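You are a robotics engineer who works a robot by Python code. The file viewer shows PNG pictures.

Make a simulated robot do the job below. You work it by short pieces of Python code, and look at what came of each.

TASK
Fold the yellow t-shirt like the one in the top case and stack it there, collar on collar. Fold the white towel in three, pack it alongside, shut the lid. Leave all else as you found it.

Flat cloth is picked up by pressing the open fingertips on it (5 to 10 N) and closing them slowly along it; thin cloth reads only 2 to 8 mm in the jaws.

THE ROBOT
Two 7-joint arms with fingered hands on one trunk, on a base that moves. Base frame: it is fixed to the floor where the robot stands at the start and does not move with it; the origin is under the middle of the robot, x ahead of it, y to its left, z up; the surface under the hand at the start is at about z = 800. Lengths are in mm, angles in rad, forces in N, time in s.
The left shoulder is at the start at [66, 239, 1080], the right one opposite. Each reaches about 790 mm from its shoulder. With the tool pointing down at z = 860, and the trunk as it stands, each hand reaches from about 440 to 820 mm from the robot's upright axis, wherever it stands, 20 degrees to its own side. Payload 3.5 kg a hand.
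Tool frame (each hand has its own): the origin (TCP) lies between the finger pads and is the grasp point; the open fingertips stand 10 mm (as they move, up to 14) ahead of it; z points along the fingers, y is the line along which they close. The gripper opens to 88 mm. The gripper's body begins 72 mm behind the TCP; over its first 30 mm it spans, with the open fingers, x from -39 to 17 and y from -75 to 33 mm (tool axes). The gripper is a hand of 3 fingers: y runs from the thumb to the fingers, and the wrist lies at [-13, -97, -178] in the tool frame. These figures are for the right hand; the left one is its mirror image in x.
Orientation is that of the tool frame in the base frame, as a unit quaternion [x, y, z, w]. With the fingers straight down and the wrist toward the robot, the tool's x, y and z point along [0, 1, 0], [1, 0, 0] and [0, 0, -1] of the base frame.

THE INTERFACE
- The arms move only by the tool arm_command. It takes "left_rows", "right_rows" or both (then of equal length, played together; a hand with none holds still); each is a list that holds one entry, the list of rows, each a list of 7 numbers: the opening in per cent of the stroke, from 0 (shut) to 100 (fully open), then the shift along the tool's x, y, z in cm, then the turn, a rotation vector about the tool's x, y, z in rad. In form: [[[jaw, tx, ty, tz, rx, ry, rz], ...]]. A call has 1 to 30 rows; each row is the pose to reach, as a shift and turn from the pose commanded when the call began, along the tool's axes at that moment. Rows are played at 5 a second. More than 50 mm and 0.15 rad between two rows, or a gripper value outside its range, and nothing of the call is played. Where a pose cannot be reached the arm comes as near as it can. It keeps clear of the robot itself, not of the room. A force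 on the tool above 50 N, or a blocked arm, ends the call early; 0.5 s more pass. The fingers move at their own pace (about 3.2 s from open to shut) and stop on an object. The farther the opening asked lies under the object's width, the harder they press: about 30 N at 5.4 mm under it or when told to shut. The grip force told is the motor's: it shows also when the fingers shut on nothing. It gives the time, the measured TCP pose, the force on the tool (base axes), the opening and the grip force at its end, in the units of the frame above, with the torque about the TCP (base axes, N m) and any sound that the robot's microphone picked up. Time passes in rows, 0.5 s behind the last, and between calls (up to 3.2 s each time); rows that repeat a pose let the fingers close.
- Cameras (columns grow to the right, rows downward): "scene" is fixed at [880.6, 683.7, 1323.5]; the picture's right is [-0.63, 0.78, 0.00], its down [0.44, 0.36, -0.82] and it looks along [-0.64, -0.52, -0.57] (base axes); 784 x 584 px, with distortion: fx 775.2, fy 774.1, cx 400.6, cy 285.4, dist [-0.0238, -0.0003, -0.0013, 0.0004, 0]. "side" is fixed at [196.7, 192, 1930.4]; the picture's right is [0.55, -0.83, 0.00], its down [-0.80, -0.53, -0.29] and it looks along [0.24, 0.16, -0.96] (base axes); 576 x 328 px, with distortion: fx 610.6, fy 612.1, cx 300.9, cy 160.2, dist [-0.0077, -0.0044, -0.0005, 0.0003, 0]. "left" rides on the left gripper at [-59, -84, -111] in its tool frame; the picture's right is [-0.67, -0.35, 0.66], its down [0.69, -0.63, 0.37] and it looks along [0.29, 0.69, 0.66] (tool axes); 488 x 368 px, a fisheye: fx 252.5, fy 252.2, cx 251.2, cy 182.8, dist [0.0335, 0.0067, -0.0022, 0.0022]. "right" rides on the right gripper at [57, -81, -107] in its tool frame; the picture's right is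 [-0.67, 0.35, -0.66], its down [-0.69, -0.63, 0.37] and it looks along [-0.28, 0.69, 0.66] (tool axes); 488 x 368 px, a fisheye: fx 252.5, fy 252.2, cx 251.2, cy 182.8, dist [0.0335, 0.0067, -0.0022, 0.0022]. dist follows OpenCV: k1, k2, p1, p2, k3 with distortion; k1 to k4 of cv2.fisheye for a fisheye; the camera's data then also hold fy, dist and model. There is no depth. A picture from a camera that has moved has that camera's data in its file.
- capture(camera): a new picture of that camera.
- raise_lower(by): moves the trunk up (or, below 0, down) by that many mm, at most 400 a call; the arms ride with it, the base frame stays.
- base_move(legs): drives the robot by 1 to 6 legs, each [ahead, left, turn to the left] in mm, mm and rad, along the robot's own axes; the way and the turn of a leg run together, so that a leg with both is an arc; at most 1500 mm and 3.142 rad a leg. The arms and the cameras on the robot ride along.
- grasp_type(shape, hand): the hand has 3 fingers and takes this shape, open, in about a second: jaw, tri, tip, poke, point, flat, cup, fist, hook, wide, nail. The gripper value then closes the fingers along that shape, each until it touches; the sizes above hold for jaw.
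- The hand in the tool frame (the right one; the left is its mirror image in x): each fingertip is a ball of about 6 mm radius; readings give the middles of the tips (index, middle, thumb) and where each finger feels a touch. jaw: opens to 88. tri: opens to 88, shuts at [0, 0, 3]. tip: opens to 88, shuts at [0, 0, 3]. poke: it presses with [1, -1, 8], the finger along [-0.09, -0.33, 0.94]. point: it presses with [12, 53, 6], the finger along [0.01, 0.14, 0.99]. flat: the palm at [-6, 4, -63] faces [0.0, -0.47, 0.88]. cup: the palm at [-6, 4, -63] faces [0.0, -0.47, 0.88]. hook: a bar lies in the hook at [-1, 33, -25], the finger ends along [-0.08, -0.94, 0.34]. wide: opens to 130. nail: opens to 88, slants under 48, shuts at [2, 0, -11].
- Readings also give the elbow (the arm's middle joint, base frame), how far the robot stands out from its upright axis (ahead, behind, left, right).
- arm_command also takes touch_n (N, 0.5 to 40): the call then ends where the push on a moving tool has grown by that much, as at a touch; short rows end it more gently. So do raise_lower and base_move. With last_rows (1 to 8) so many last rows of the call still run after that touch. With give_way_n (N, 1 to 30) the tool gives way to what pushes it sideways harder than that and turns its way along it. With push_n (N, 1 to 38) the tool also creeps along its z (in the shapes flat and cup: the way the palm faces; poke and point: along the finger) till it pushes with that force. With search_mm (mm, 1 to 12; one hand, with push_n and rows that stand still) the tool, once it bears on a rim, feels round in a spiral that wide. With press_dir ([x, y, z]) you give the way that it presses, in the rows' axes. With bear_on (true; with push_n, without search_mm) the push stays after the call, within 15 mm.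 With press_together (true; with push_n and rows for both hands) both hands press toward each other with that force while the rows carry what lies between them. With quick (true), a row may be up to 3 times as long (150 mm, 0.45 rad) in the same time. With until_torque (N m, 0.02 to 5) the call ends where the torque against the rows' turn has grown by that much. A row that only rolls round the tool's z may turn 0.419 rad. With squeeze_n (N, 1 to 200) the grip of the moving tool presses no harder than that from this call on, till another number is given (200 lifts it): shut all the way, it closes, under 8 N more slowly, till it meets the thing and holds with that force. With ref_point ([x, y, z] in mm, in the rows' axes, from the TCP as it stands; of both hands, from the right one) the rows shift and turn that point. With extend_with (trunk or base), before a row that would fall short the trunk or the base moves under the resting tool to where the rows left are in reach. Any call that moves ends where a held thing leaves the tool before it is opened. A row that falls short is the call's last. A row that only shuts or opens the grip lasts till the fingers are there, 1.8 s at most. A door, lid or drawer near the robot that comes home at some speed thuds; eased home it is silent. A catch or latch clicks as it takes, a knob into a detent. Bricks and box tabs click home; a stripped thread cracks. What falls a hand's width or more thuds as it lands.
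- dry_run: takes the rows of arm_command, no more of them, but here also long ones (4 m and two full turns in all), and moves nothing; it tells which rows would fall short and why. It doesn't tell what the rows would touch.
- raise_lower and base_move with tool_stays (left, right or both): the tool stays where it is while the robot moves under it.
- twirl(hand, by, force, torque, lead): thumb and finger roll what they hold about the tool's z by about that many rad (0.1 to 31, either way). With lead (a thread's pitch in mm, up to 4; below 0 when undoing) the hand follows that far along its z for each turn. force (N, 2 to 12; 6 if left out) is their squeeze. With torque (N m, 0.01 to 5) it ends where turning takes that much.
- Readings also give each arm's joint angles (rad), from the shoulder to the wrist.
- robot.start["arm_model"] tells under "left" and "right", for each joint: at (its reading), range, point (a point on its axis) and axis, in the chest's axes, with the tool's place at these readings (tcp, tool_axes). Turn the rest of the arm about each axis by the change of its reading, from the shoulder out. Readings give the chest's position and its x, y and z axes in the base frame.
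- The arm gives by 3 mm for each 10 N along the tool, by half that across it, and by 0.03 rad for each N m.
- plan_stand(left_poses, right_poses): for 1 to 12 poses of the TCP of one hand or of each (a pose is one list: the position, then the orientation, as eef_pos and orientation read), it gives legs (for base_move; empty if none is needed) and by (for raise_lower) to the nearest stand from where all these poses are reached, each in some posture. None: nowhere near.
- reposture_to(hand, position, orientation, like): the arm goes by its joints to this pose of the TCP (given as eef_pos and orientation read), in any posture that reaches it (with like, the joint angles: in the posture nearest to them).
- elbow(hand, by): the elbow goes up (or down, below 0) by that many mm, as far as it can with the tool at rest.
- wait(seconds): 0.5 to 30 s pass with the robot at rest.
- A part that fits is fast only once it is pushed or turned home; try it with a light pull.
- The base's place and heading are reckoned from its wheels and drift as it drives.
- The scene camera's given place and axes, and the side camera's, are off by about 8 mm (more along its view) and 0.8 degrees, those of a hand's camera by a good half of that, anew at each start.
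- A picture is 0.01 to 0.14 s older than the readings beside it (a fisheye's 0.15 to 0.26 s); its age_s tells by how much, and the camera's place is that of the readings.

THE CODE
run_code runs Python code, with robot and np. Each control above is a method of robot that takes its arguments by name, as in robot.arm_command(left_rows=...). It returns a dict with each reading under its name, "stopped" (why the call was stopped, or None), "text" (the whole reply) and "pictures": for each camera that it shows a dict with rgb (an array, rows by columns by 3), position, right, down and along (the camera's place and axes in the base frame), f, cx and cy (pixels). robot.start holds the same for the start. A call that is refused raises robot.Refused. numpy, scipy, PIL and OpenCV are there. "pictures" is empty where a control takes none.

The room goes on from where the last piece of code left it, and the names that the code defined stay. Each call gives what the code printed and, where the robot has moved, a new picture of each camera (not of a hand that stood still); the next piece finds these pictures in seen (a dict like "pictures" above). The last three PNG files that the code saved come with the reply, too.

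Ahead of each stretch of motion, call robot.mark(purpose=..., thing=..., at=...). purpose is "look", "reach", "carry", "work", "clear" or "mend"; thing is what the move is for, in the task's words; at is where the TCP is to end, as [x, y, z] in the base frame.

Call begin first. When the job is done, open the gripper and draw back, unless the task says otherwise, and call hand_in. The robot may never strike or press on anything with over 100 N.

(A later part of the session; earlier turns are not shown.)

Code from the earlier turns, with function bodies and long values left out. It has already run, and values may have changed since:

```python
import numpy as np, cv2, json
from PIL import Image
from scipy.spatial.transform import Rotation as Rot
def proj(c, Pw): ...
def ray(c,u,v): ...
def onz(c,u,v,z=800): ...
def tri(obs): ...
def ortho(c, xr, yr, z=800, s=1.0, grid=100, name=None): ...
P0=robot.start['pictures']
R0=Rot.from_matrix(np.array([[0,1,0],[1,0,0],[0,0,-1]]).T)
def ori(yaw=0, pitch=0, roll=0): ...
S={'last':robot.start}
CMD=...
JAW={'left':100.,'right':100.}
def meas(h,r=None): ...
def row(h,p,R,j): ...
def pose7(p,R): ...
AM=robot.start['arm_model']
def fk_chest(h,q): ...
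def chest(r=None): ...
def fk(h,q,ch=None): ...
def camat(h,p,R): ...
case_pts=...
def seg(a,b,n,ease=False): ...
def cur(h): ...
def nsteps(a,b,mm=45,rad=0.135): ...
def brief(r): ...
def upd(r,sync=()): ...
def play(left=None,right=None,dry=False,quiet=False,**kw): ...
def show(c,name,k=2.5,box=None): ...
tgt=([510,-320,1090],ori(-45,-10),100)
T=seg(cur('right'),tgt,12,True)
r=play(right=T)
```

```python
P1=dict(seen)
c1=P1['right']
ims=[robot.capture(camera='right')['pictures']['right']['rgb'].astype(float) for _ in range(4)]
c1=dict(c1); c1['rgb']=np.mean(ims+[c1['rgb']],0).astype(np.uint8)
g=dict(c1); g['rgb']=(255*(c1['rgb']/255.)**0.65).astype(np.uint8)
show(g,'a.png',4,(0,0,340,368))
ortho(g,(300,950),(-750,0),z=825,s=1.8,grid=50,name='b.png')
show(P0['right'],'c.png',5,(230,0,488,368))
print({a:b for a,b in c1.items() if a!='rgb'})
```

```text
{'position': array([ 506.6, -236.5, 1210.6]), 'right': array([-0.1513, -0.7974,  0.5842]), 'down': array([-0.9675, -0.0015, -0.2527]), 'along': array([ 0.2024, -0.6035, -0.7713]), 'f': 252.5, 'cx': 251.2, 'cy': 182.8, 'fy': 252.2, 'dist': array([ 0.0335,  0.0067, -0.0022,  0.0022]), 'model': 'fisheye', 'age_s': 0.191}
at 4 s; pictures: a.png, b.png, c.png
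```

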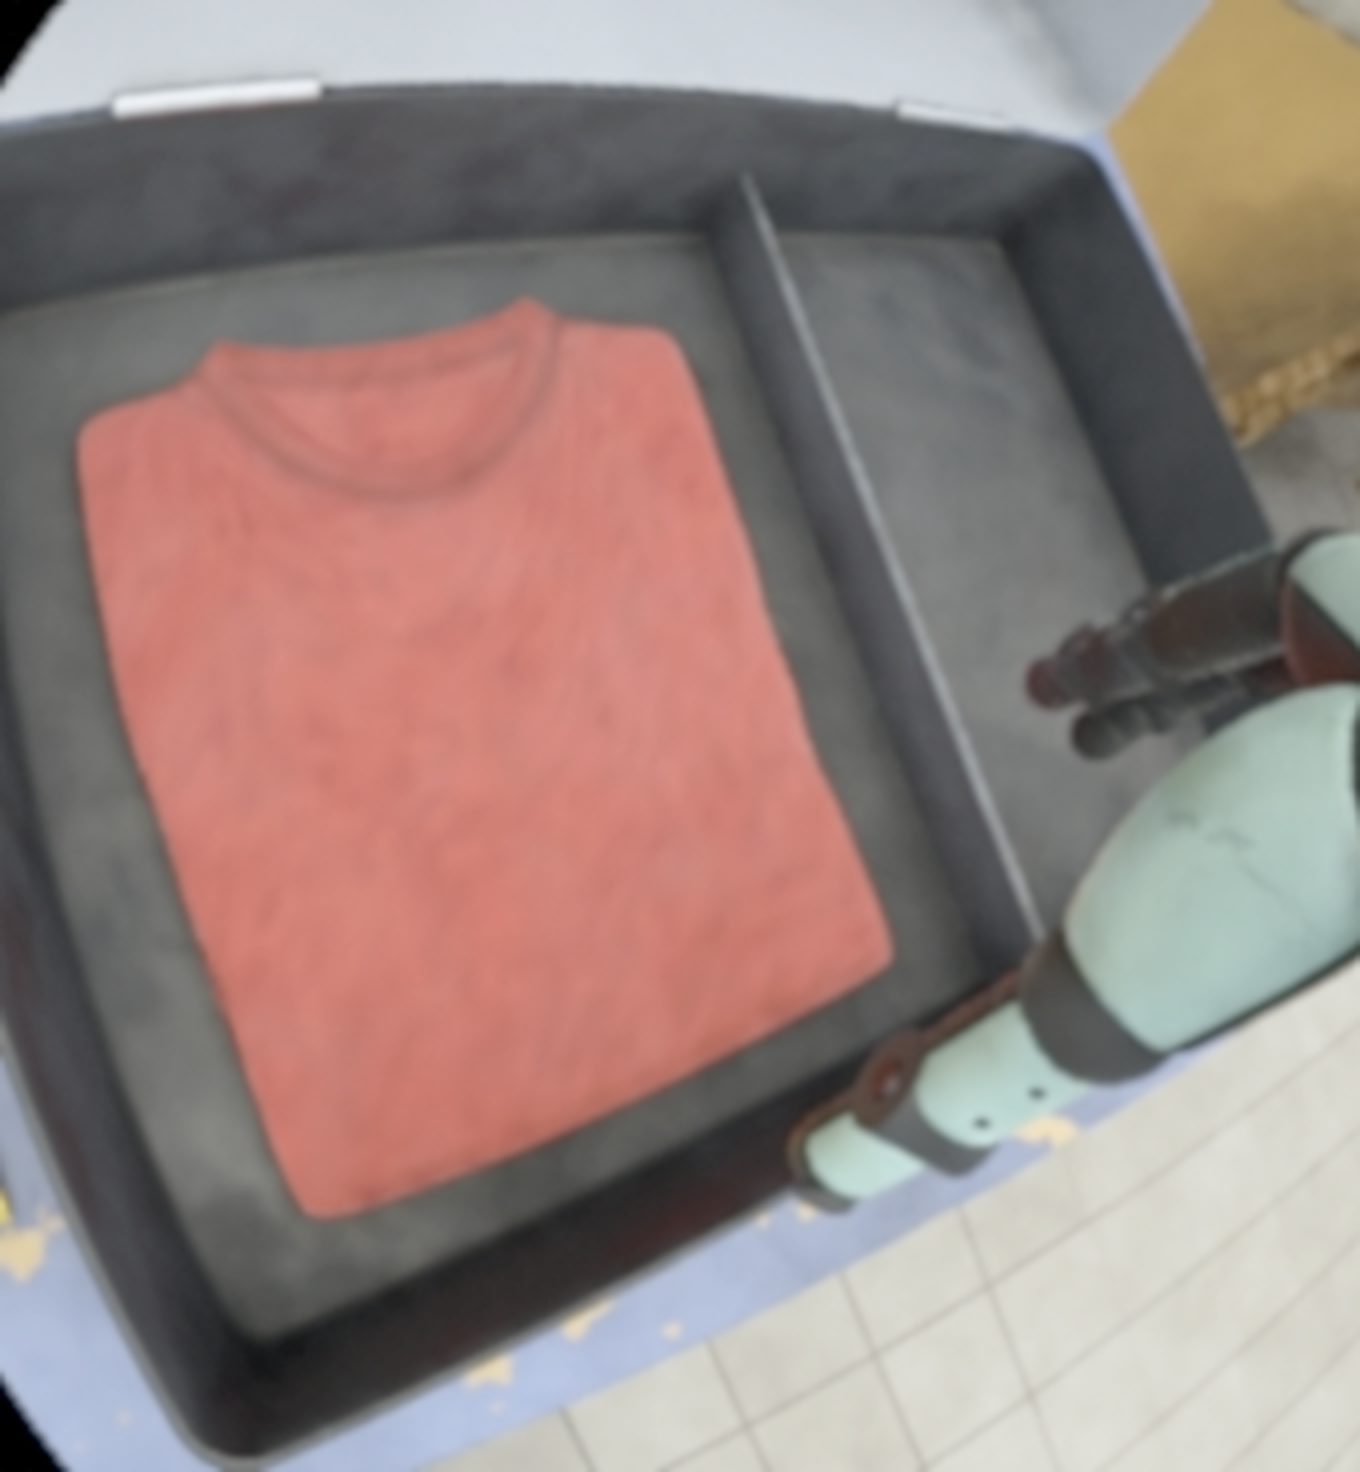

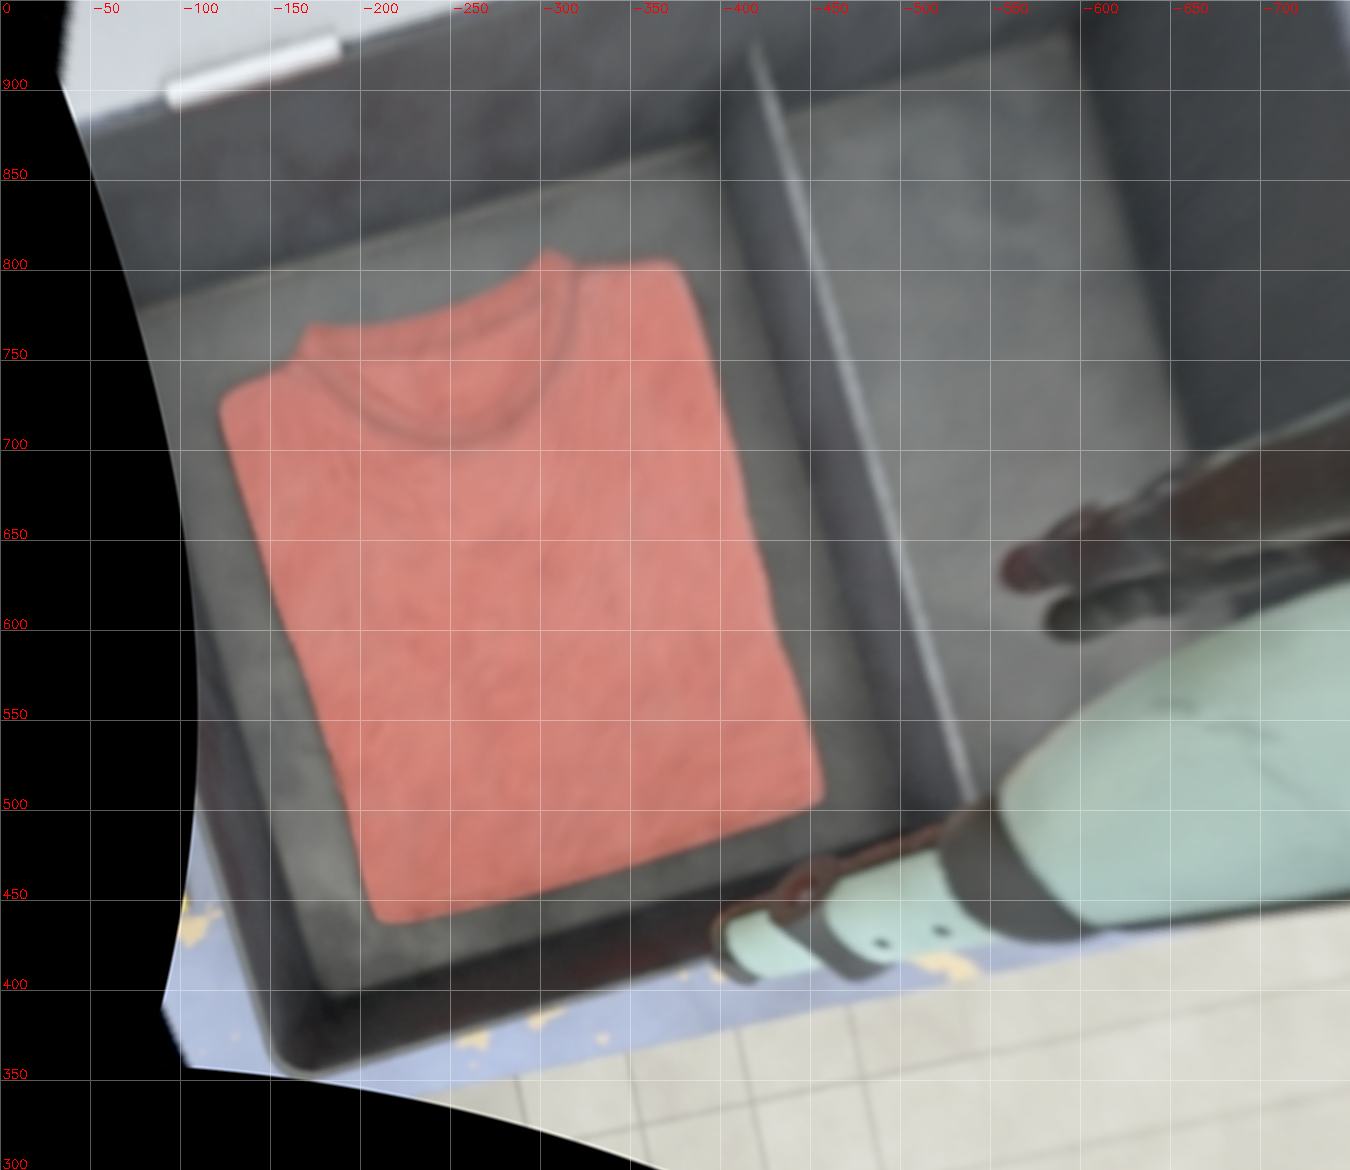

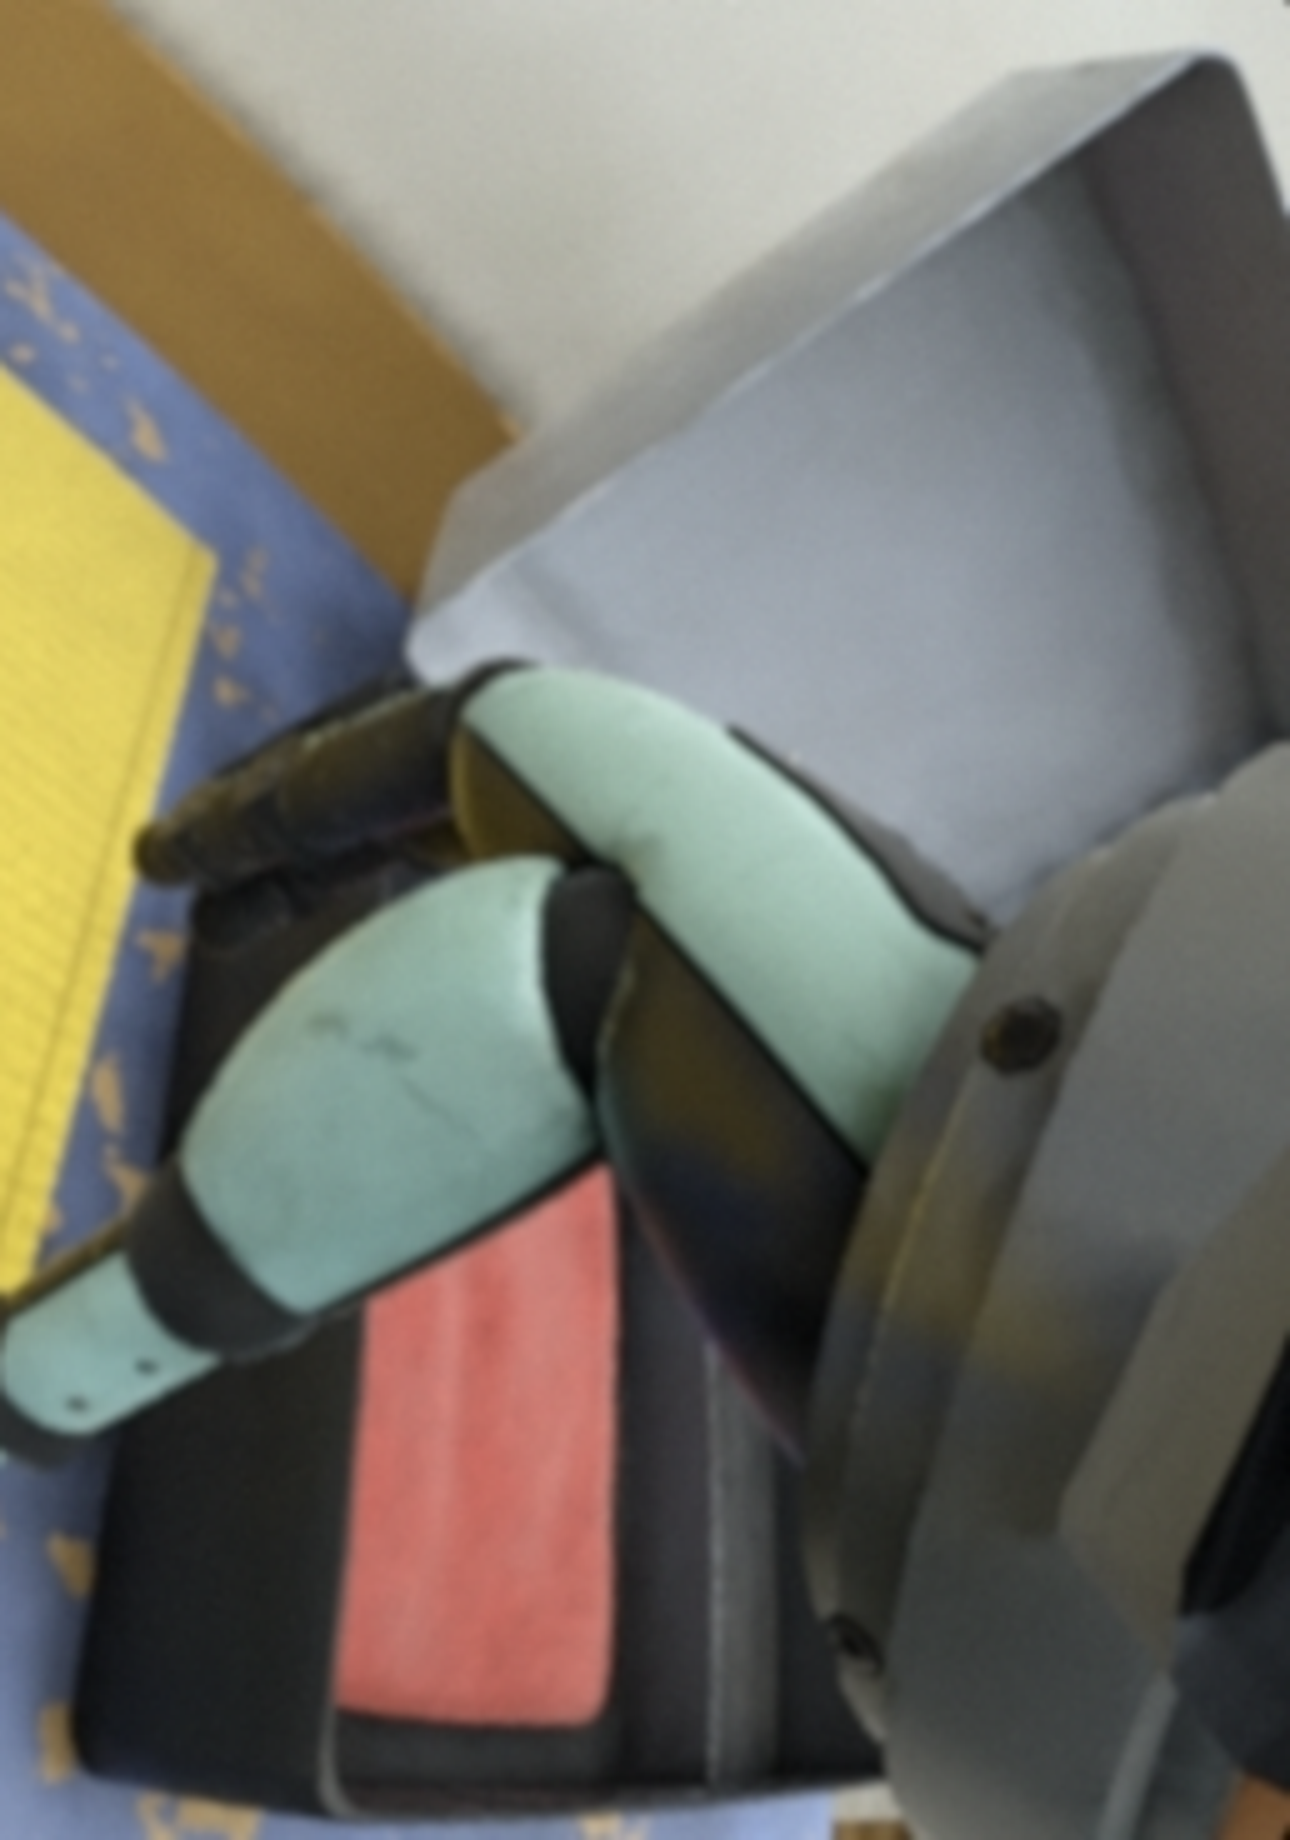

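```python
print('red FR',tri([(P0['right'],351,343),(c1,223,240)]))
print('rim FL',tri([(P0['right'],230+338/5,1808/5),(c1,215/4,1462/4),(P0['scene'],130,146)]))
print('divider front top',tri([(P0['right'],230+715/5,1600/5),(c1,1000/4,850/4)]))
for z in (812,822):
    pts={n:onz(c1,u/4,v/4,z) for n,(u,v) in dict(FL=(305,1225),FR=(897,960),BL=(76,422),BR=(678,328),cL=(215,342),cR=(527,295)).items()}
    print(z,{k:v.round(0).tolist() for k,v in pts.items()})
    print(' w',np.linalg.norm(pts['FL']-pts['FR']),np.linalg.norm(pts['BL']-pts['BR']),'len',np.linalg.norm((pts['cL']+pts['cR']-pts['FL']-pts['FR'])/2),'collar',np.linalg.norm(pts['cL']-pts['cR']))
for n,(u,v) in dict(fFL=(255,1345),fdivF=(985,985),fdivB=(705,232),fBR=(1000,240),fB=(0,318),fR=(1148,580)).items(): print(n,onz(c1,u/4,v/4,806).round(0))
import re
for x,pit in [(900,0),(930,0),(950,20),(980,20),(1000,35),(1020,35),(1040,35),(1020,50),(1050,50)]:
    r=robot.dry_run(left_rows=[[row('left',[x,260,808],ori(0,pit),100)]]); print(x,pit,r['text'].split('\n')[0])
ortho(P0['left'],(100,1150),(100,1150),s=1.2,name='a.png')
ortho(P1['side'],(150,1000),(-150,1100),s=1.2,name='b.png')
```

```text
red FR (array([ 508.73634771, -461.9733071 ,  812.16906254]), array([4.6, 4.6]))
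rim FL (array([ 384.7519809 , -172.07542335,  901.488614  ]), array([4.2, 2.3, 3.4]))
divider front top (array([ 560.92167441, -483.60238564,  861.10321087]), array([19.7, 19.7]))
812 {'FL': [432.0, -208.0, 812.0], 'FR': [504.0, -467.0, 812.0], 'BL': [736.0, -116.0, 812.0], 'BR': [817.0, -385.0, 812.0], 'cL': [778.0, -169.0, 812.0], 'cR': [822.0, -308.0, 812.0]}
 w 269.05622712039354 280.45929256451103 len 346.0614277828748 collar 145.5503813251882
822 {'FL': [434.0, -209.0, 822.0], 'FR': [505.0, -461.0, 822.0], 'BL': [730.0, -119.0, 822.0], 'BR': [810.0, -381.0, 822.0], 'cL': [771.0, -171.0, 822.0], 'cR': [814.0, -306.0, 822.0]}
 w 262.30619633463357 273.42318386996726 len 337.37950535982225 collar 141.89884140232846
fFL [ 389. -181.  806.]
fdivF [ 486. -517.  806.]
fdivB [ 891. -403.  806.]
fBR [ 955. -614.  806.]
fB [788. -68. 806.]
fR [ 711. -684.  806.]
900 0 left hand would fall short: row 1 (row 1: the arm is stretched; short by 133.0 mm and 0.0 rad; no clear posture reaches the last pose from here; it does with the base 100.0 mm ahead and 0.0 to the left and the trunk moved by -150.0; with extend_with the robot looks for a place from which the rows are in reach)
930 0 left hand would fall short: row 1 (row 1: the arm is stretched; short by 165.0 mm and 0.0 rad; no clear posture reaches the last pose from here; it does with the base 200.0 mm ahead and 0.0 to the left; with extend_with the robot looks for a place from which the rows are in reach)
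950 20 left hand would fall short: row 1 (row 1: the arm is stretched; short by 142.0 mm and 0.07 rad; no clear posture reaches the last pose from here; it does with the base 100.0 mm ahead and 0.0 to the left and the trunk moved by -150.0; with extend_with the robot looks for a place from which the rows are in reach)
980 20 left hand would fall short: row 1 (row 1: the arm is stretched; short by 176.0 mm and 0.087 rad; no clear posture reaches the last pose from here; it does with the base 200.0 mm ahead and 0.0 to the left and the trunk moved by -150.0; with extend_with the robot looks for a place from which the rows are in reach)
1000 35 left hand would fall short: row 1 (row 1: the arm is stretched; short by 174.0 mm and 0.157 rad; no clear posture reaches the last pose from here; it does with the base 100.0 mm ahead and 0.0 to the left and the trunk moved by -150.0; with extend_with the robot looks for a place from which the rows are in reach)
1020 35 left hand would fall short: row 1 (row 1: the arm is stretched; short by 196.0 mm and 0.157 rad; no clear posture reaches the last pose from here; it does with the base 200.0 mm ahead and 0.0 to the left and the trunk moved by -150.0; with extend_with the robot looks for a place from which the rows are in reach)
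1040 35 left hand would fall short: row 1 (row 1: the arm is stretched; short by 218.0 mm and 0.175 rad; no clear posture reaches the last pose from here; it does with the base 200.0 mm ahead and 0.0 to the left and the trunk moved by -150.0; with extend_with the robot looks for a place from which the rows are in reach)
1020 50 left hand would fall short: row 1 (row 1: the arm is stretched; short by 186.0 mm and 0.227 rad; no clear posture reaches the last pose from here; it does with the base 100.0 mm ahead and 0.0 to the left and the trunk moved by -150.0; with extend_with the robot looks for a place from which the rows are in reach)
1050 50 left hand would fall short: row 1 (row 1: the arm is stretched; short by 214.0 mm and 0.244 rad; no clear posture reaches the last pose from here; it does with the base 200.0 mm ahead and 0.0 to the left and the trunk moved by -150.0; with extend_with the robot looks for a place from which the rows are in reach)
at 4 s; pictures: scene, side, a.png, b.png
```

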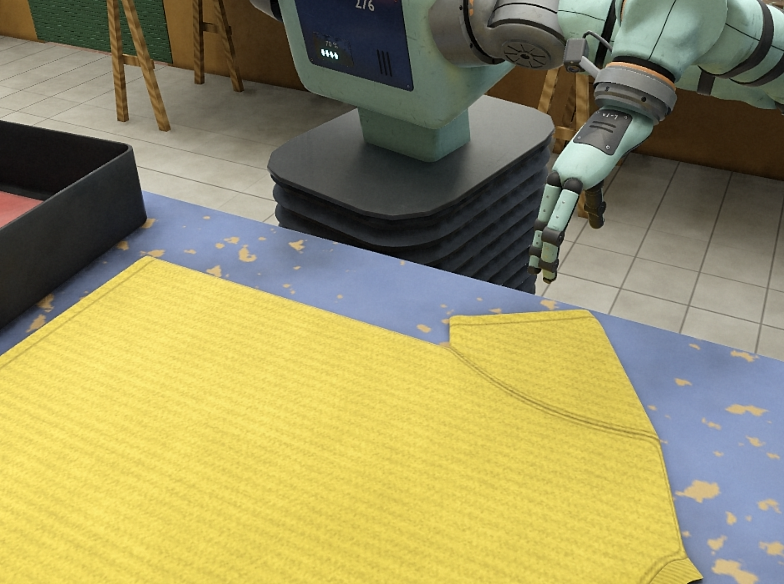

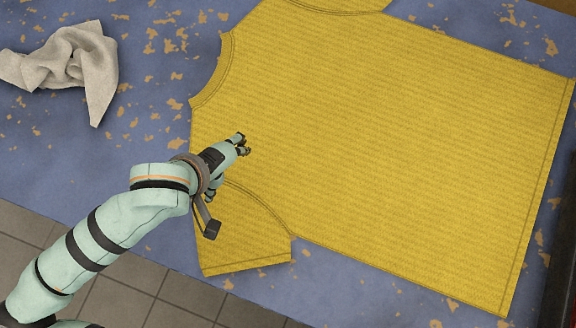

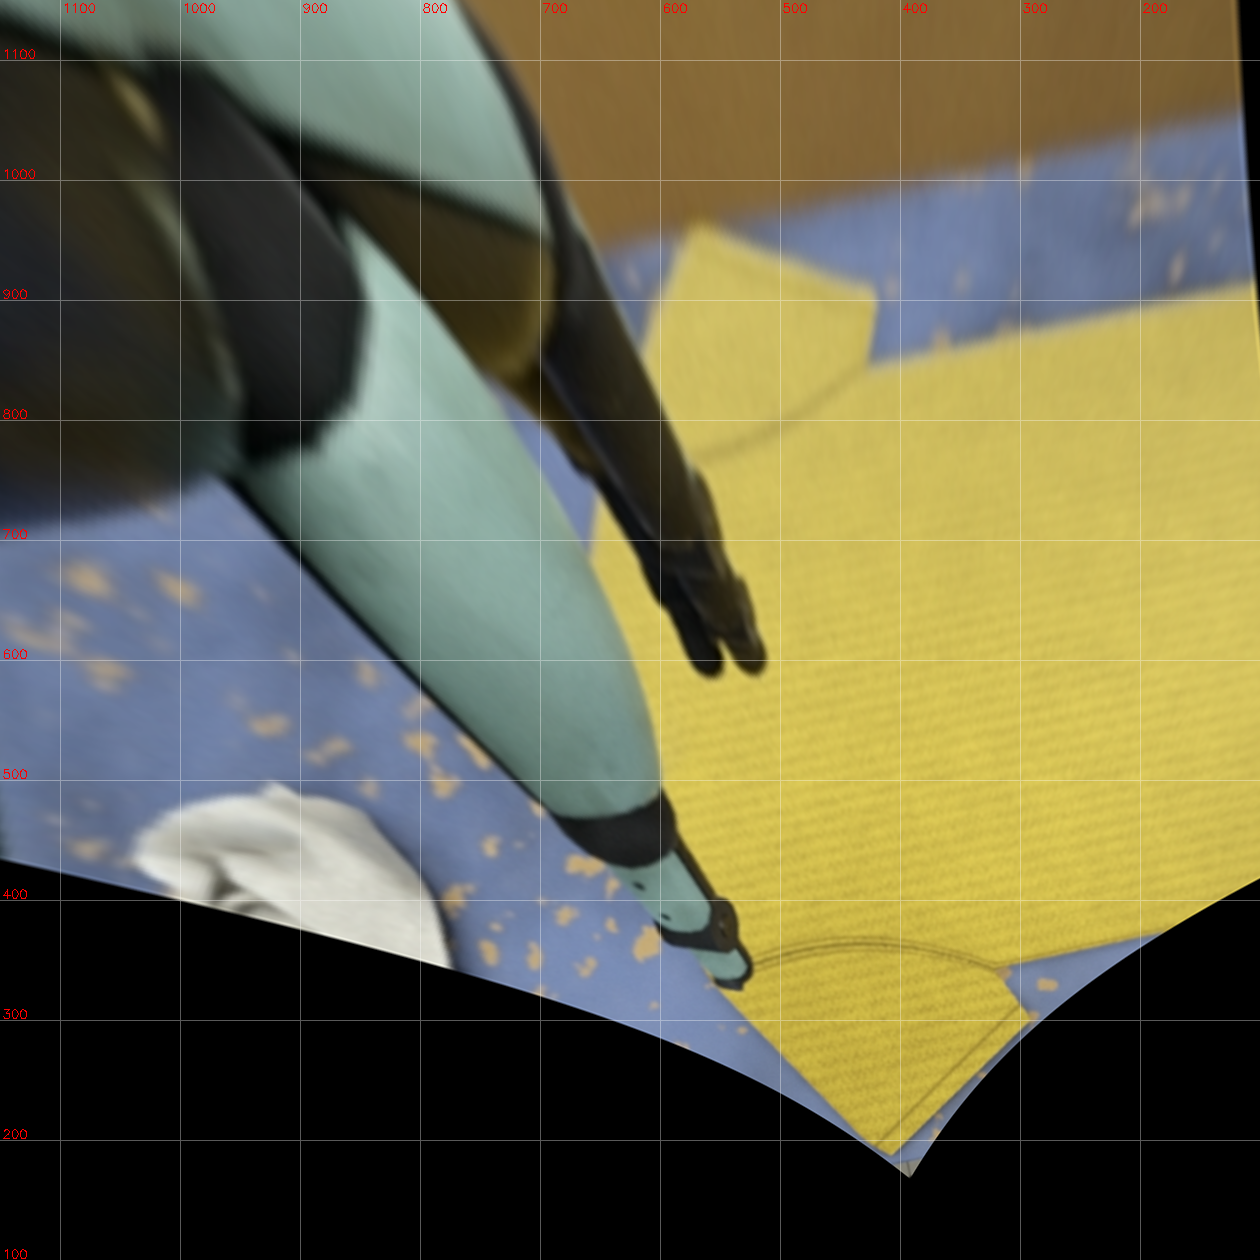

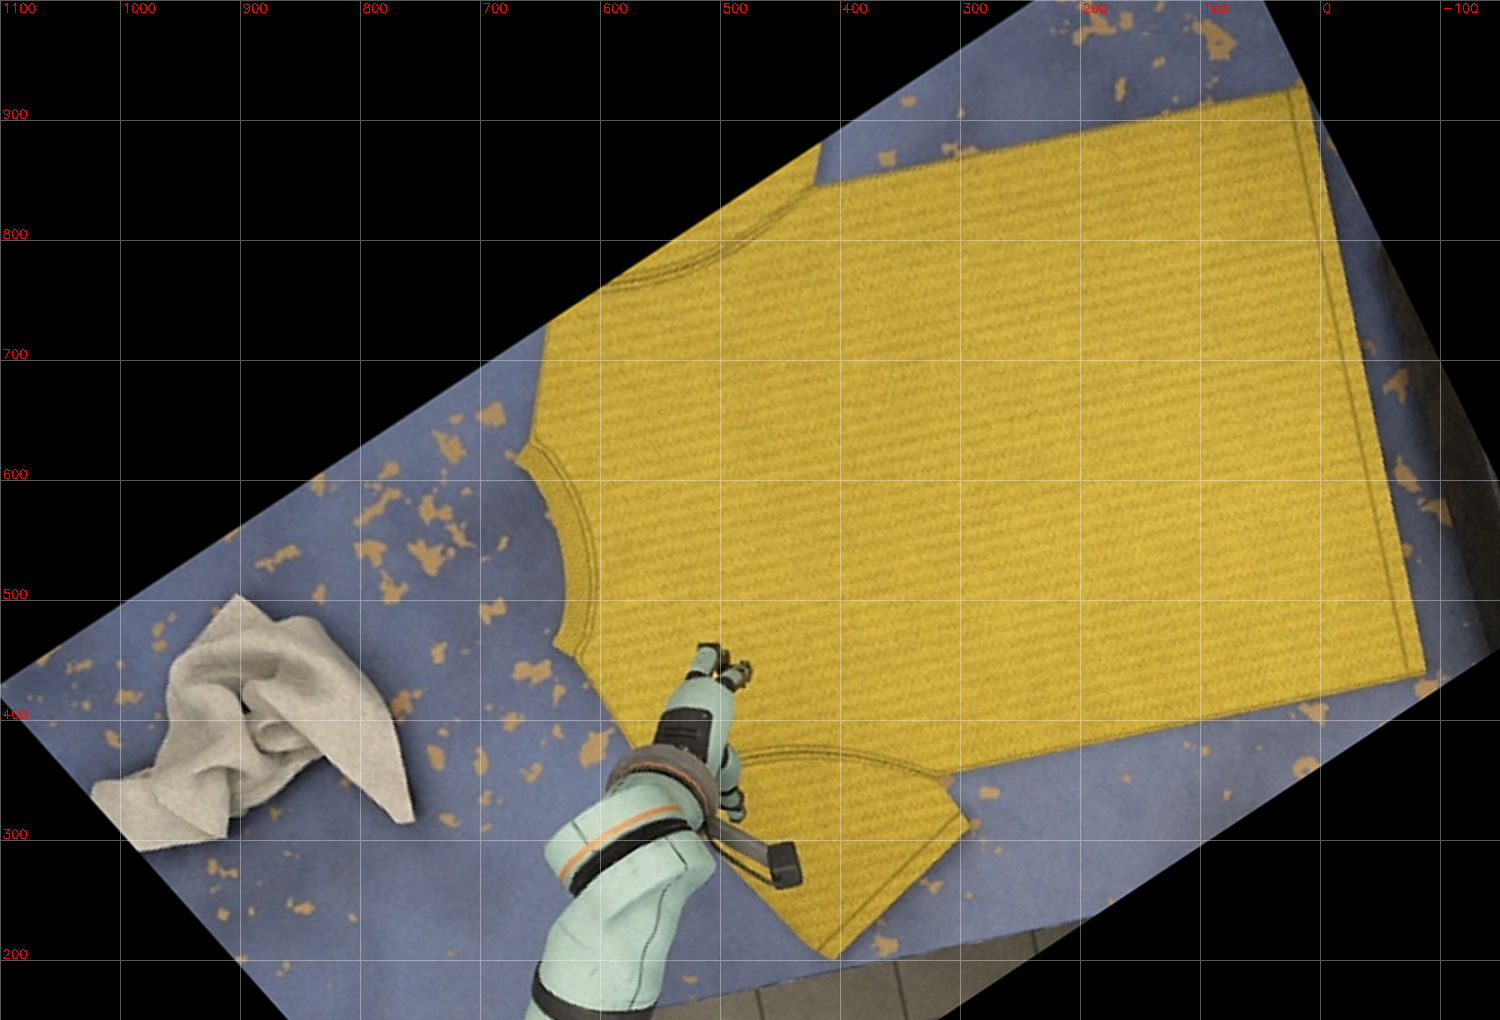

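```python
PSI=12.2
N_=np.array([np.cos(np.radians(PSI)),np.sin(np.radians(PSI)),0]); L_=np.array([-N_[1],N_[0],0])
def W(n,l,z): return n*N_+l*L_+np.array([0,0,z])
def NL(p): p=np.asarray(p,float); return np.array([p[:2]@N_[:2],p[:2]@L_[:2]]+list(p[2:]))
def O(yaw=0,pitch=0,roll=0): return ori(PSI+yaw,pitch,roll)
def orthoT(c,nr,lr,z=800,s=1.0,grid=50,name=None):
    c2=dict(c); M=np.array([N_,L_,[0,0,1]])
    for k in('position','right','down','along'): c2[k]=M@np.asarray(c[k],float)
    return ortho(c2,nr,lr,z,s,grid,name)
def chest_at(n,l,yaw=0,dz=0):
    Rz=Rot.from_euler('z',PSI+yaw,degrees=True).as_matrix()
    return W(n,l,0)+Rz@np.array([40.3,0,1082.6+dz]), Rz@np.array([[0.9747,0,-0.2233],[0,1,0],[0.2233,0,0.9747]]).T
def rotm(a,t):
    K=np.array([[0,-a[2],a[1]],[a[2],0,-a[0]],[-a[1],a[0],0]]); return np.eye(3)+np.sin(t)*K+(1-np.cos(t))*K@K
_A={h:(np.array(AM[h]['axis'])/np.linalg.norm(AM[h]['axis'],axis=1)[:,None],np.array(AM[h]['point'],float),np.array(AM[h]['at']),np.array(AM[h]['tcp']),np.array(AM[h]['tool_axes']).T,np.array(AM[h]['range'])) for h in AM}
def fk_chest(h,q):
    A,Pt,at,tcp,TA,_=_A[h]; R=np.eye(3); t=np.zeros(3); pts=np.zeros((7,3)); axs=np.zeros((7,3))
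    for i in range(7):
        pts[i]=R@Pt[i]+t; axs[i]=R@A[i]; Ri=rotm(A[i],q[i]-at[i]); t=t+R@(Pt[i]-Ri@Pt[i]); R=R@Ri
    return R@tcp+t,R@TA,pts,axs
def ik(h,p,R,q0,ch,iters=25,null=0.15):
    rg=_A[h][5]; q=np.array(q0,float); Rm=R.as_matrix(); mid=rg.mean(1); half=(rg[:,1]-rg[:,0])/2
    for it in range(iters):
        pp,RR,pts,axs=fk(h,q,ch)
        e=np.r_[(p-pp)/200,Rot.from_matrix(Rm@RR.T).as_rotvec()]
        J=np.vstack([np.cross(axs,pp-pts).T/200,axs.T])
        Jp=J.T@np.linalg.inv(J@J.T+1e-3*np.eye(6))
        x=(q-mid)/half; g=-null*x**5/half if it<iters-6 else 0*x
        dq=Jp@e+(np.eye(7)-Jp@J)@g
        dq*=min(1,0.3/max(np.abs(dq).max(),1e-9))
        q=np.clip(q+dq,rg[:,0]+0.04,rg[:,1]-0.04)
    pp,RR,pts,axs=fk(h,q,ch)
    return q,np.linalg.norm(p-pp),Rot.from_matrix(Rm@RR.T).magnitude(),pts
def sim(h,T,q0,ch,every=1,pr=True):
    q=np.array(q0,float); rg=_A[h][5]; worst=0; mm=9
    for i,w in enumerate(T):
        c=ch[i] if isinstance(ch,list) else ch
        q,e,er,pts=ik(h,np.asarray(w[0],float),w[1],q,c)
        m=np.minimum(q-rg[:,0],rg[:,1]-q); worst=max(worst,e+200*er); mm=min(mm,m.min())
        if pr and (i%every==0 or i==len(T)-1): print(h,i,NL(w[0]).round(0),'err %.0f %.2f'%(e,er),'q',q.round(2),'elb',NL(pts[3]).round(0))
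    return q,worst,mm
orthoT(P1['side'],(230,1100),(-300,1000),s=1.15,name='a.png')
orthoT(P0['scene'],(230,850),(-350,550),s=1.6,name='b.png')
qL=S['last']['left_joint angles']; qR=S['last']['right_joint angles']
for dz in (0,-100):
  for lat in (250,350,420):
    ch=chest_at(0,0,0,dz); s=''
    q,_,_=sim('left',seg((W(450,400,900),O(),0),(W(550,lat,812),O(),0),4),qL,ch,pr=False)
    for pit in (0,-25):
        qq=q.copy(); lo=hi=None
        for a in range(550,100,-20):
            qq,e,er,_=ik('left',W(a,lat,812),O(0,pit),qq,ch)
            if e>2 or er>0.02: break
            lo=a
        qq=q.copy()
        for a in range(550,1000,20):
            qq,e,er,_=ik('left',W(a,lat,812),O(0,pit),qq,ch)
            if e>2 or er>0.02: break
            hi=a
        s+=f' pitch {pit}: {lo}..{hi}'
    print(dz,lat,s)
```

```text
0 250  pitch 0: None..None pitch -25: None..None
0 350  pitch 0: 370..750 pitch -25: 310..670
0 420  pitch 0: 290..730 pitch -25: 250..650
-100 250  pitch 0: 410..550 pitch -25: None..None
-100 350  pitch 0: 390..610 pitch -25: None..None
-100 420  pitch 0: 330..630 pitch -25: 230..550
at 4 s; pictures: a.png, b.png
```

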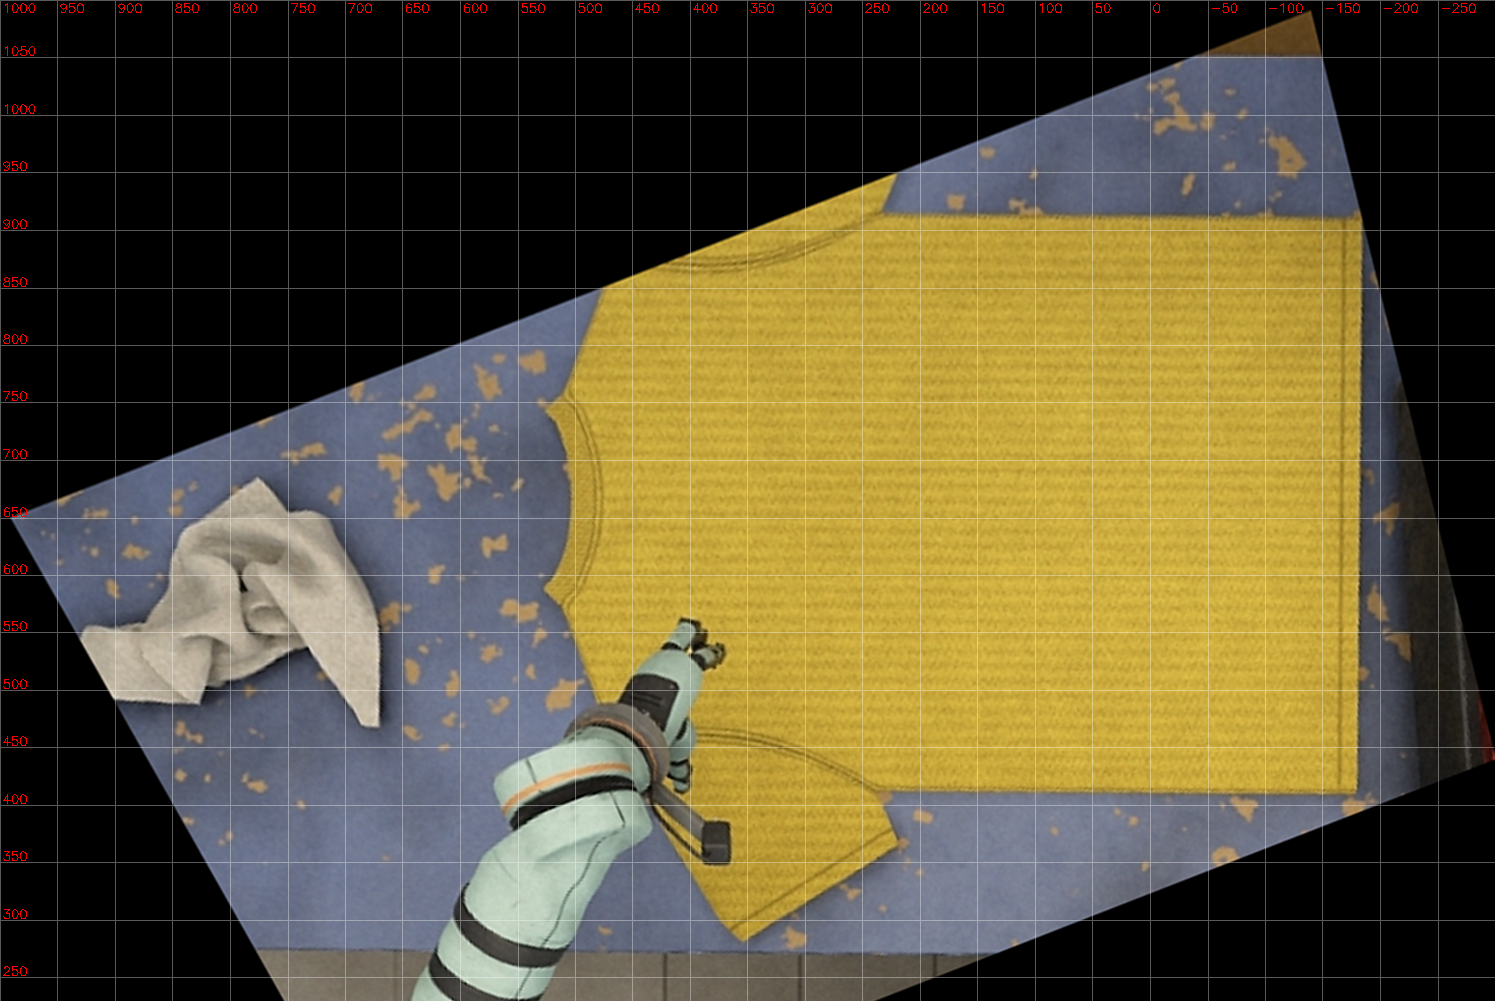

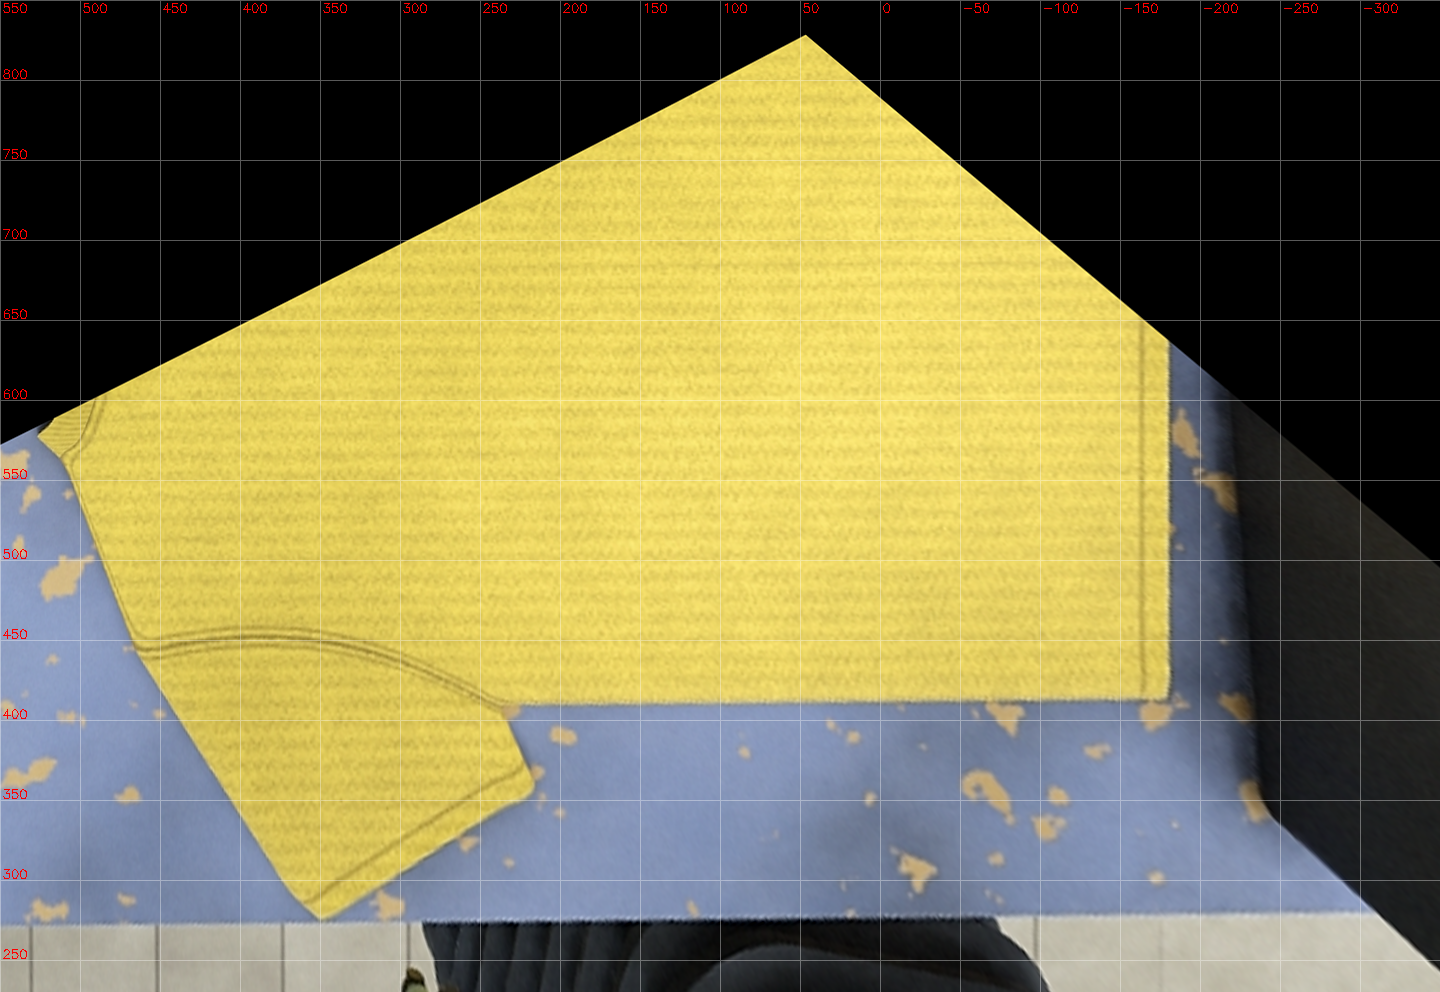

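```python
rng=np.random.default_rng(0)
def sols(h,p,R,ch,n=40):
    rg=_A[h][5]; out=[]
    for _ in range(n):
        q0=rng.uniform(rg[:,0]*0.8,rg[:,1]*0.8)
        q,e,er,pts=ik(h,p,R,q0,ch,iters=45,null=0.1)
        if e<1 and er<0.01 and not any(np.abs(q-o[0]).max()<0.35 for o in out): out.append((q,pts[3],np.minimum(q-rg[:,0],rg[:,1]-q).min()))
    return sorted(out,key=lambda o:(np.sign(o[0][5]),np.sign(o[0][2]),o[0][0]))
for dz,a,lat,pit in [(0,400,350,0),(0,720,350,0),(-100,720,350,0),(-150,850,280,15)]:
    print('---',dz,a,lat,pit)
    for q,e,m in sols('left',W(a,lat,812),O(0,pit),chest_at(0,0,0,dz)): print(q.round(2),NL(e).round(0),round(m,2))
for a,lat in [(600,250),(700,350),(760,350),(500,250)]:
    r=robot.dry_run(left_rows=[[row('left',[a,lat,812],ori(0,0),100)]]); print(a,lat,r['text'].split('\n')[0])
```

```text
--- 0 400 350 0
[-0.07  1.71 -0.14  2.38  0.95 -0.96  1.46] [ 108.  538. 1107.] 0.14
[ 0.87  1.89 -1.2   2.42  0.76 -0.82  1.66] [ 134.  526. 1155.] 0.09
[ 1.27  1.89 -1.63  2.43  0.71 -0.81  1.68] [ 137.  525. 1159.] 0.09
[-0.75  2.03  0.4   2.33  0.71 -0.74  1.78] [ 146.  512. 1179.] 0.19
[-0.01  0.88  0.22  2.38  1.24 -1.7   1.  ] [ 59. 475. 888.] 0.13
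[ 0.16  0.36  0.43  2.39  1.29 -2.18  0.79] [ 91. 355. 796.] 0.12
[ 0.5  -0.15  0.8   2.41  1.18 -2.59  0.43] [177. 200. 789.] 0.1
[ 2.04 -0.05  2.45  2.41 -0.11 -1.75 -1.6 ] [ 380.  117. 1117.] 0.11
[ 0.18  1.84 -0.45  2.39 -2.74  0.86 -2.  ] [ 125.  530. 1140.] 0.12
[ 1.04  1.89 -1.38  2.43 -2.82  0.82 -1.9 ] [ 136.  526. 1157.] 0.04
[-0.1   1.35  0.07  2.37 -2.73  1.27 -2.63] [  73.  533. 1009.] 0.14
[ 0.84 -0.36  1.16  2.42  1.95  2.58  1.06] [239. 128. 837.] 0.04
[ 1.9  -0.18  2.31  2.41  1.92  1.91  0.54] [ 370.   95. 1069.] 0.1
--- 0 720 350 0
[ 1.1   0.71 -0.3   0.94  1.09 -1.3   0.48] [337. 372. 961.] 0.9
[ 1.21  0.88 -0.76  0.95  1.34 -1.1   0.57] [ 338.  399. 1002.] 0.91
[ 1.43  0.99 -1.34  0.96  1.62 -0.83  0.6 ] [ 347.  405. 1056.] 0.92
[ 1.65  0.99 -1.84  0.96  1.9  -0.61  0.54] [ 358.  391. 1096.] 0.73
[ 1.84  0.9  -2.31  0.95  2.39 -0.4   0.29] [ 371.  362. 1128.] 0.25
[ 1.08  0.54  0.05  0.94  0.86 -1.42  0.36] [341. 339. 938.] 0.9
[ 1.16  0.28  0.62  0.94  0.42 -1.5   0.09] [356. 273. 931.] 0.68
[ 1.36  0.11  1.18  0.95 -0.04 -1.42 -0.23] [375. 219. 963.] 0.51
[ 1.1   0.7  -0.28  0.94 -2.8   1.31  2.88] [338. 370. 959.] 0.06
[ 1.63  0.99 -1.8   0.95 -1.58  0.62 -2.92] [ 357.  393. 1094.] 0.09
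[1.23 0.19 0.84 0.95 2.52 1.49 2.24] [364. 249. 940.] 0.35
[1.37 0.11 1.2  0.95 2.28 1.42 2.09] [376. 218. 965.] 0.51
[1.54 0.07 1.59 0.96 2.05 1.28 1.96] [ 388.  198. 1003.] 0.47
--- -100 720 350 0
[ 1.21  0.7  -0.11  1.02  1.11 -1.63  0.56] [354. 364. 889.] 0.98
[ 1.36  0.99 -0.8   1.03  1.5  -1.3   0.66] [342. 411. 953.] 0.99
[ 1.69  1.1  -1.54  1.04  1.84 -0.94  0.62] [ 342.  411. 1025.] 1.0
[ 1.31  0.31  0.64  1.03  0.48 -1.79  0.21] [378. 269. 873.] 0.71
[ 1.49  0.15  1.11  1.03  0.02 -1.69 -0.09] [390. 217. 904.] 0.55
[ 1.75  0.09  1.65  1.04 -0.5  -1.45 -0.41] [398. 185. 964.] 0.5
[ 1.94  0.16  2.07  1.03 -0.9  -1.2  -0.62] [ 399.  185. 1018.] 0.49
[ 1.24  0.83 -0.38  1.02 -2.74  1.51  2.88] [348. 389. 912.] 0.12
[1.34 0.27 0.73 1.03 2.43 1.78 2.2 ] [380. 259. 877.] 0.43
[1.52 0.13 1.18 1.03 2.09 1.66 2.01] [392. 211. 911.] 0.53
[2.   0.2  2.21 1.03 1.5  1.11 1.87] [ 398.  190. 1036.] 0.35
--- -150 850 280 15
600 250 every row is in reach
700 350 every row is in reach
760 350 every row is in reach
500 250 every row is in reach
at 4 s; pictures: scene, side
```

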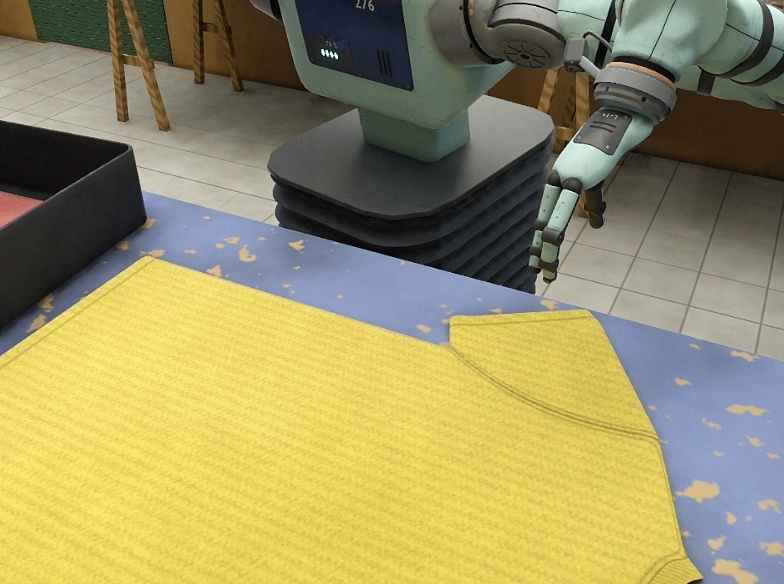

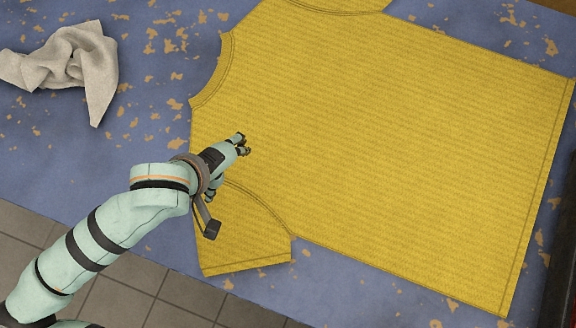

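```python
print('easel feet',[onz(P0['scene'],u,v,0).round(0) for u,v in[(122,121),(166,130),(237,91)]],'wall',onz(P0['scene'],700,160,0).round(0))
def basepose():
    x,y,t=S['last']['robot x, y, heading']; return np.array([x,y,0.]),t
def dry_at(base,left=None,right=None,tag=''):
    b,t=basepose(); D=Rot.from_euler('z',t-np.radians(PSI+base[2])); B=W(base[0],base[1],0)
    m=lambda T:[(b+D.apply(np.asarray(p,float)-B),D*R,j) for p,R,j in T]
    for h,T in(('left',left),('right',right)):
        if T:
            T=m(T); n=len(T); idx=np.unique(np.linspace(0,n-1,min(n,30)).round().astype(int))
            try: r=robot.dry_run(**{h+'_rows':[[row(h,*T[i]) for i in idx]]}); print(tag,base,h,r['text'].split('\n')[0][:330])
            except robot.Refused as e: print(tag,base,h,'REFUSED',e)
def arc(n0,n1,l,z0,z1,hgt,p0,p1,k,j=0,yaw=0):
    out=[]
    for i in range(1,k+1):
        t=i/k; s=0.5-0.5*np.cos(np.pi*t)
        out.append((W(n0+(n1-n0)*s,l,z0+(z1-z0)*s+hgt*np.sin(np.pi*t)),O(yaw,p0+(p1-p0)*s),j))
    return out
TL=[(W(320,350,860),O(),51),(W(320,350,811),O(),51),(W(140,350,820),O(),0)]+arc(140,510,350,820,825,150,0,-15,10)+[(W(550,350,870),O(0,-10),51)]
TR=[(W(445,-158,860),O(),51),(W(445,-158,811),O(),51),(W(265,-158,820),O(),0)]+arc(265,385,-158,820,820,50,0,-15,10)+[(W(425,-158,870),O(0,-10),51)]
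for b in[(-150,-100,0),(-150,-60,0),(-170,-40,0),(-130,-100,0),(-170,0,0),(-150,-60,-12)]:
    dry_at(b,TL,TR)
```

```text
easel feet [array([ -824., -2270.,     0.]), array([ -884., -2038.,     0.]), array([-1382., -2155.,     0.])] wall [-2031.  -160.     0.]
 (-150, -100, 0) left every row is in reach
 (-150, -100, 0) right every row is in reach
 (-150, -60, 0) left left hand would fall short: row 11, 12, 13, 14 (row 11: joint 1, 2 at its end (1 is at the shoulder); short by 4.0 mm and 0.0 rad; another posture of the arm reaches the last pose; with extend_with the robot looks for a place from which the rows are in reach)
 (-150, -60, 0) right every row is in reach
 (-170, -40, 0) left left hand would fall short: row 4, 11, 12, 13, 14 (row 4: joint 1, 4 at its end (1 is at the shoulder); short by 22.0 mm and 0.017 rad; another posture of the arm reaches the last pose; with extend_with the robot looks for a place from which the rows are in reach)
 (-170, -40, 0) right every row is in reach
 (-130, -100, 0) left every row is in reach
 (-130, -100, 0) right every row is in reach
 (-170, 0, 0) left left hand would fall short: row 3, 4, 5, 6, 11, 12, 13, 14 (row 3: joint 1, 4 at its end (1 is at the shoulder); short by 28.0 mm and 0.017 rad; another posture of the arm reaches the last pose; with extend_with the robot looks for a place from which the rows are in reach)
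 (-170, 0, 0) right right hand would fall short: row 3 (row 3: joint 5 at its end (1 is at the shoulder); short by 13.0 mm and 0.0 rad; another posture of the arm reaches the last pose; with extend_with the robot looks for a place from which the rows are in reach)
 (-150, -60, -12) left left hand would fall short: row 4, 5, 13, 14 (row 4: joint 1, 4 at its end (1 is at the shoulder); short by 46.0 mm and 0.0 rad; another posture of the arm reaches the last pose; with extend_with the robot looks for a place from which the rows are in reach)
 (-150, -60, -12) right every row is in reach
at 4 s; pictures: scene, side
```

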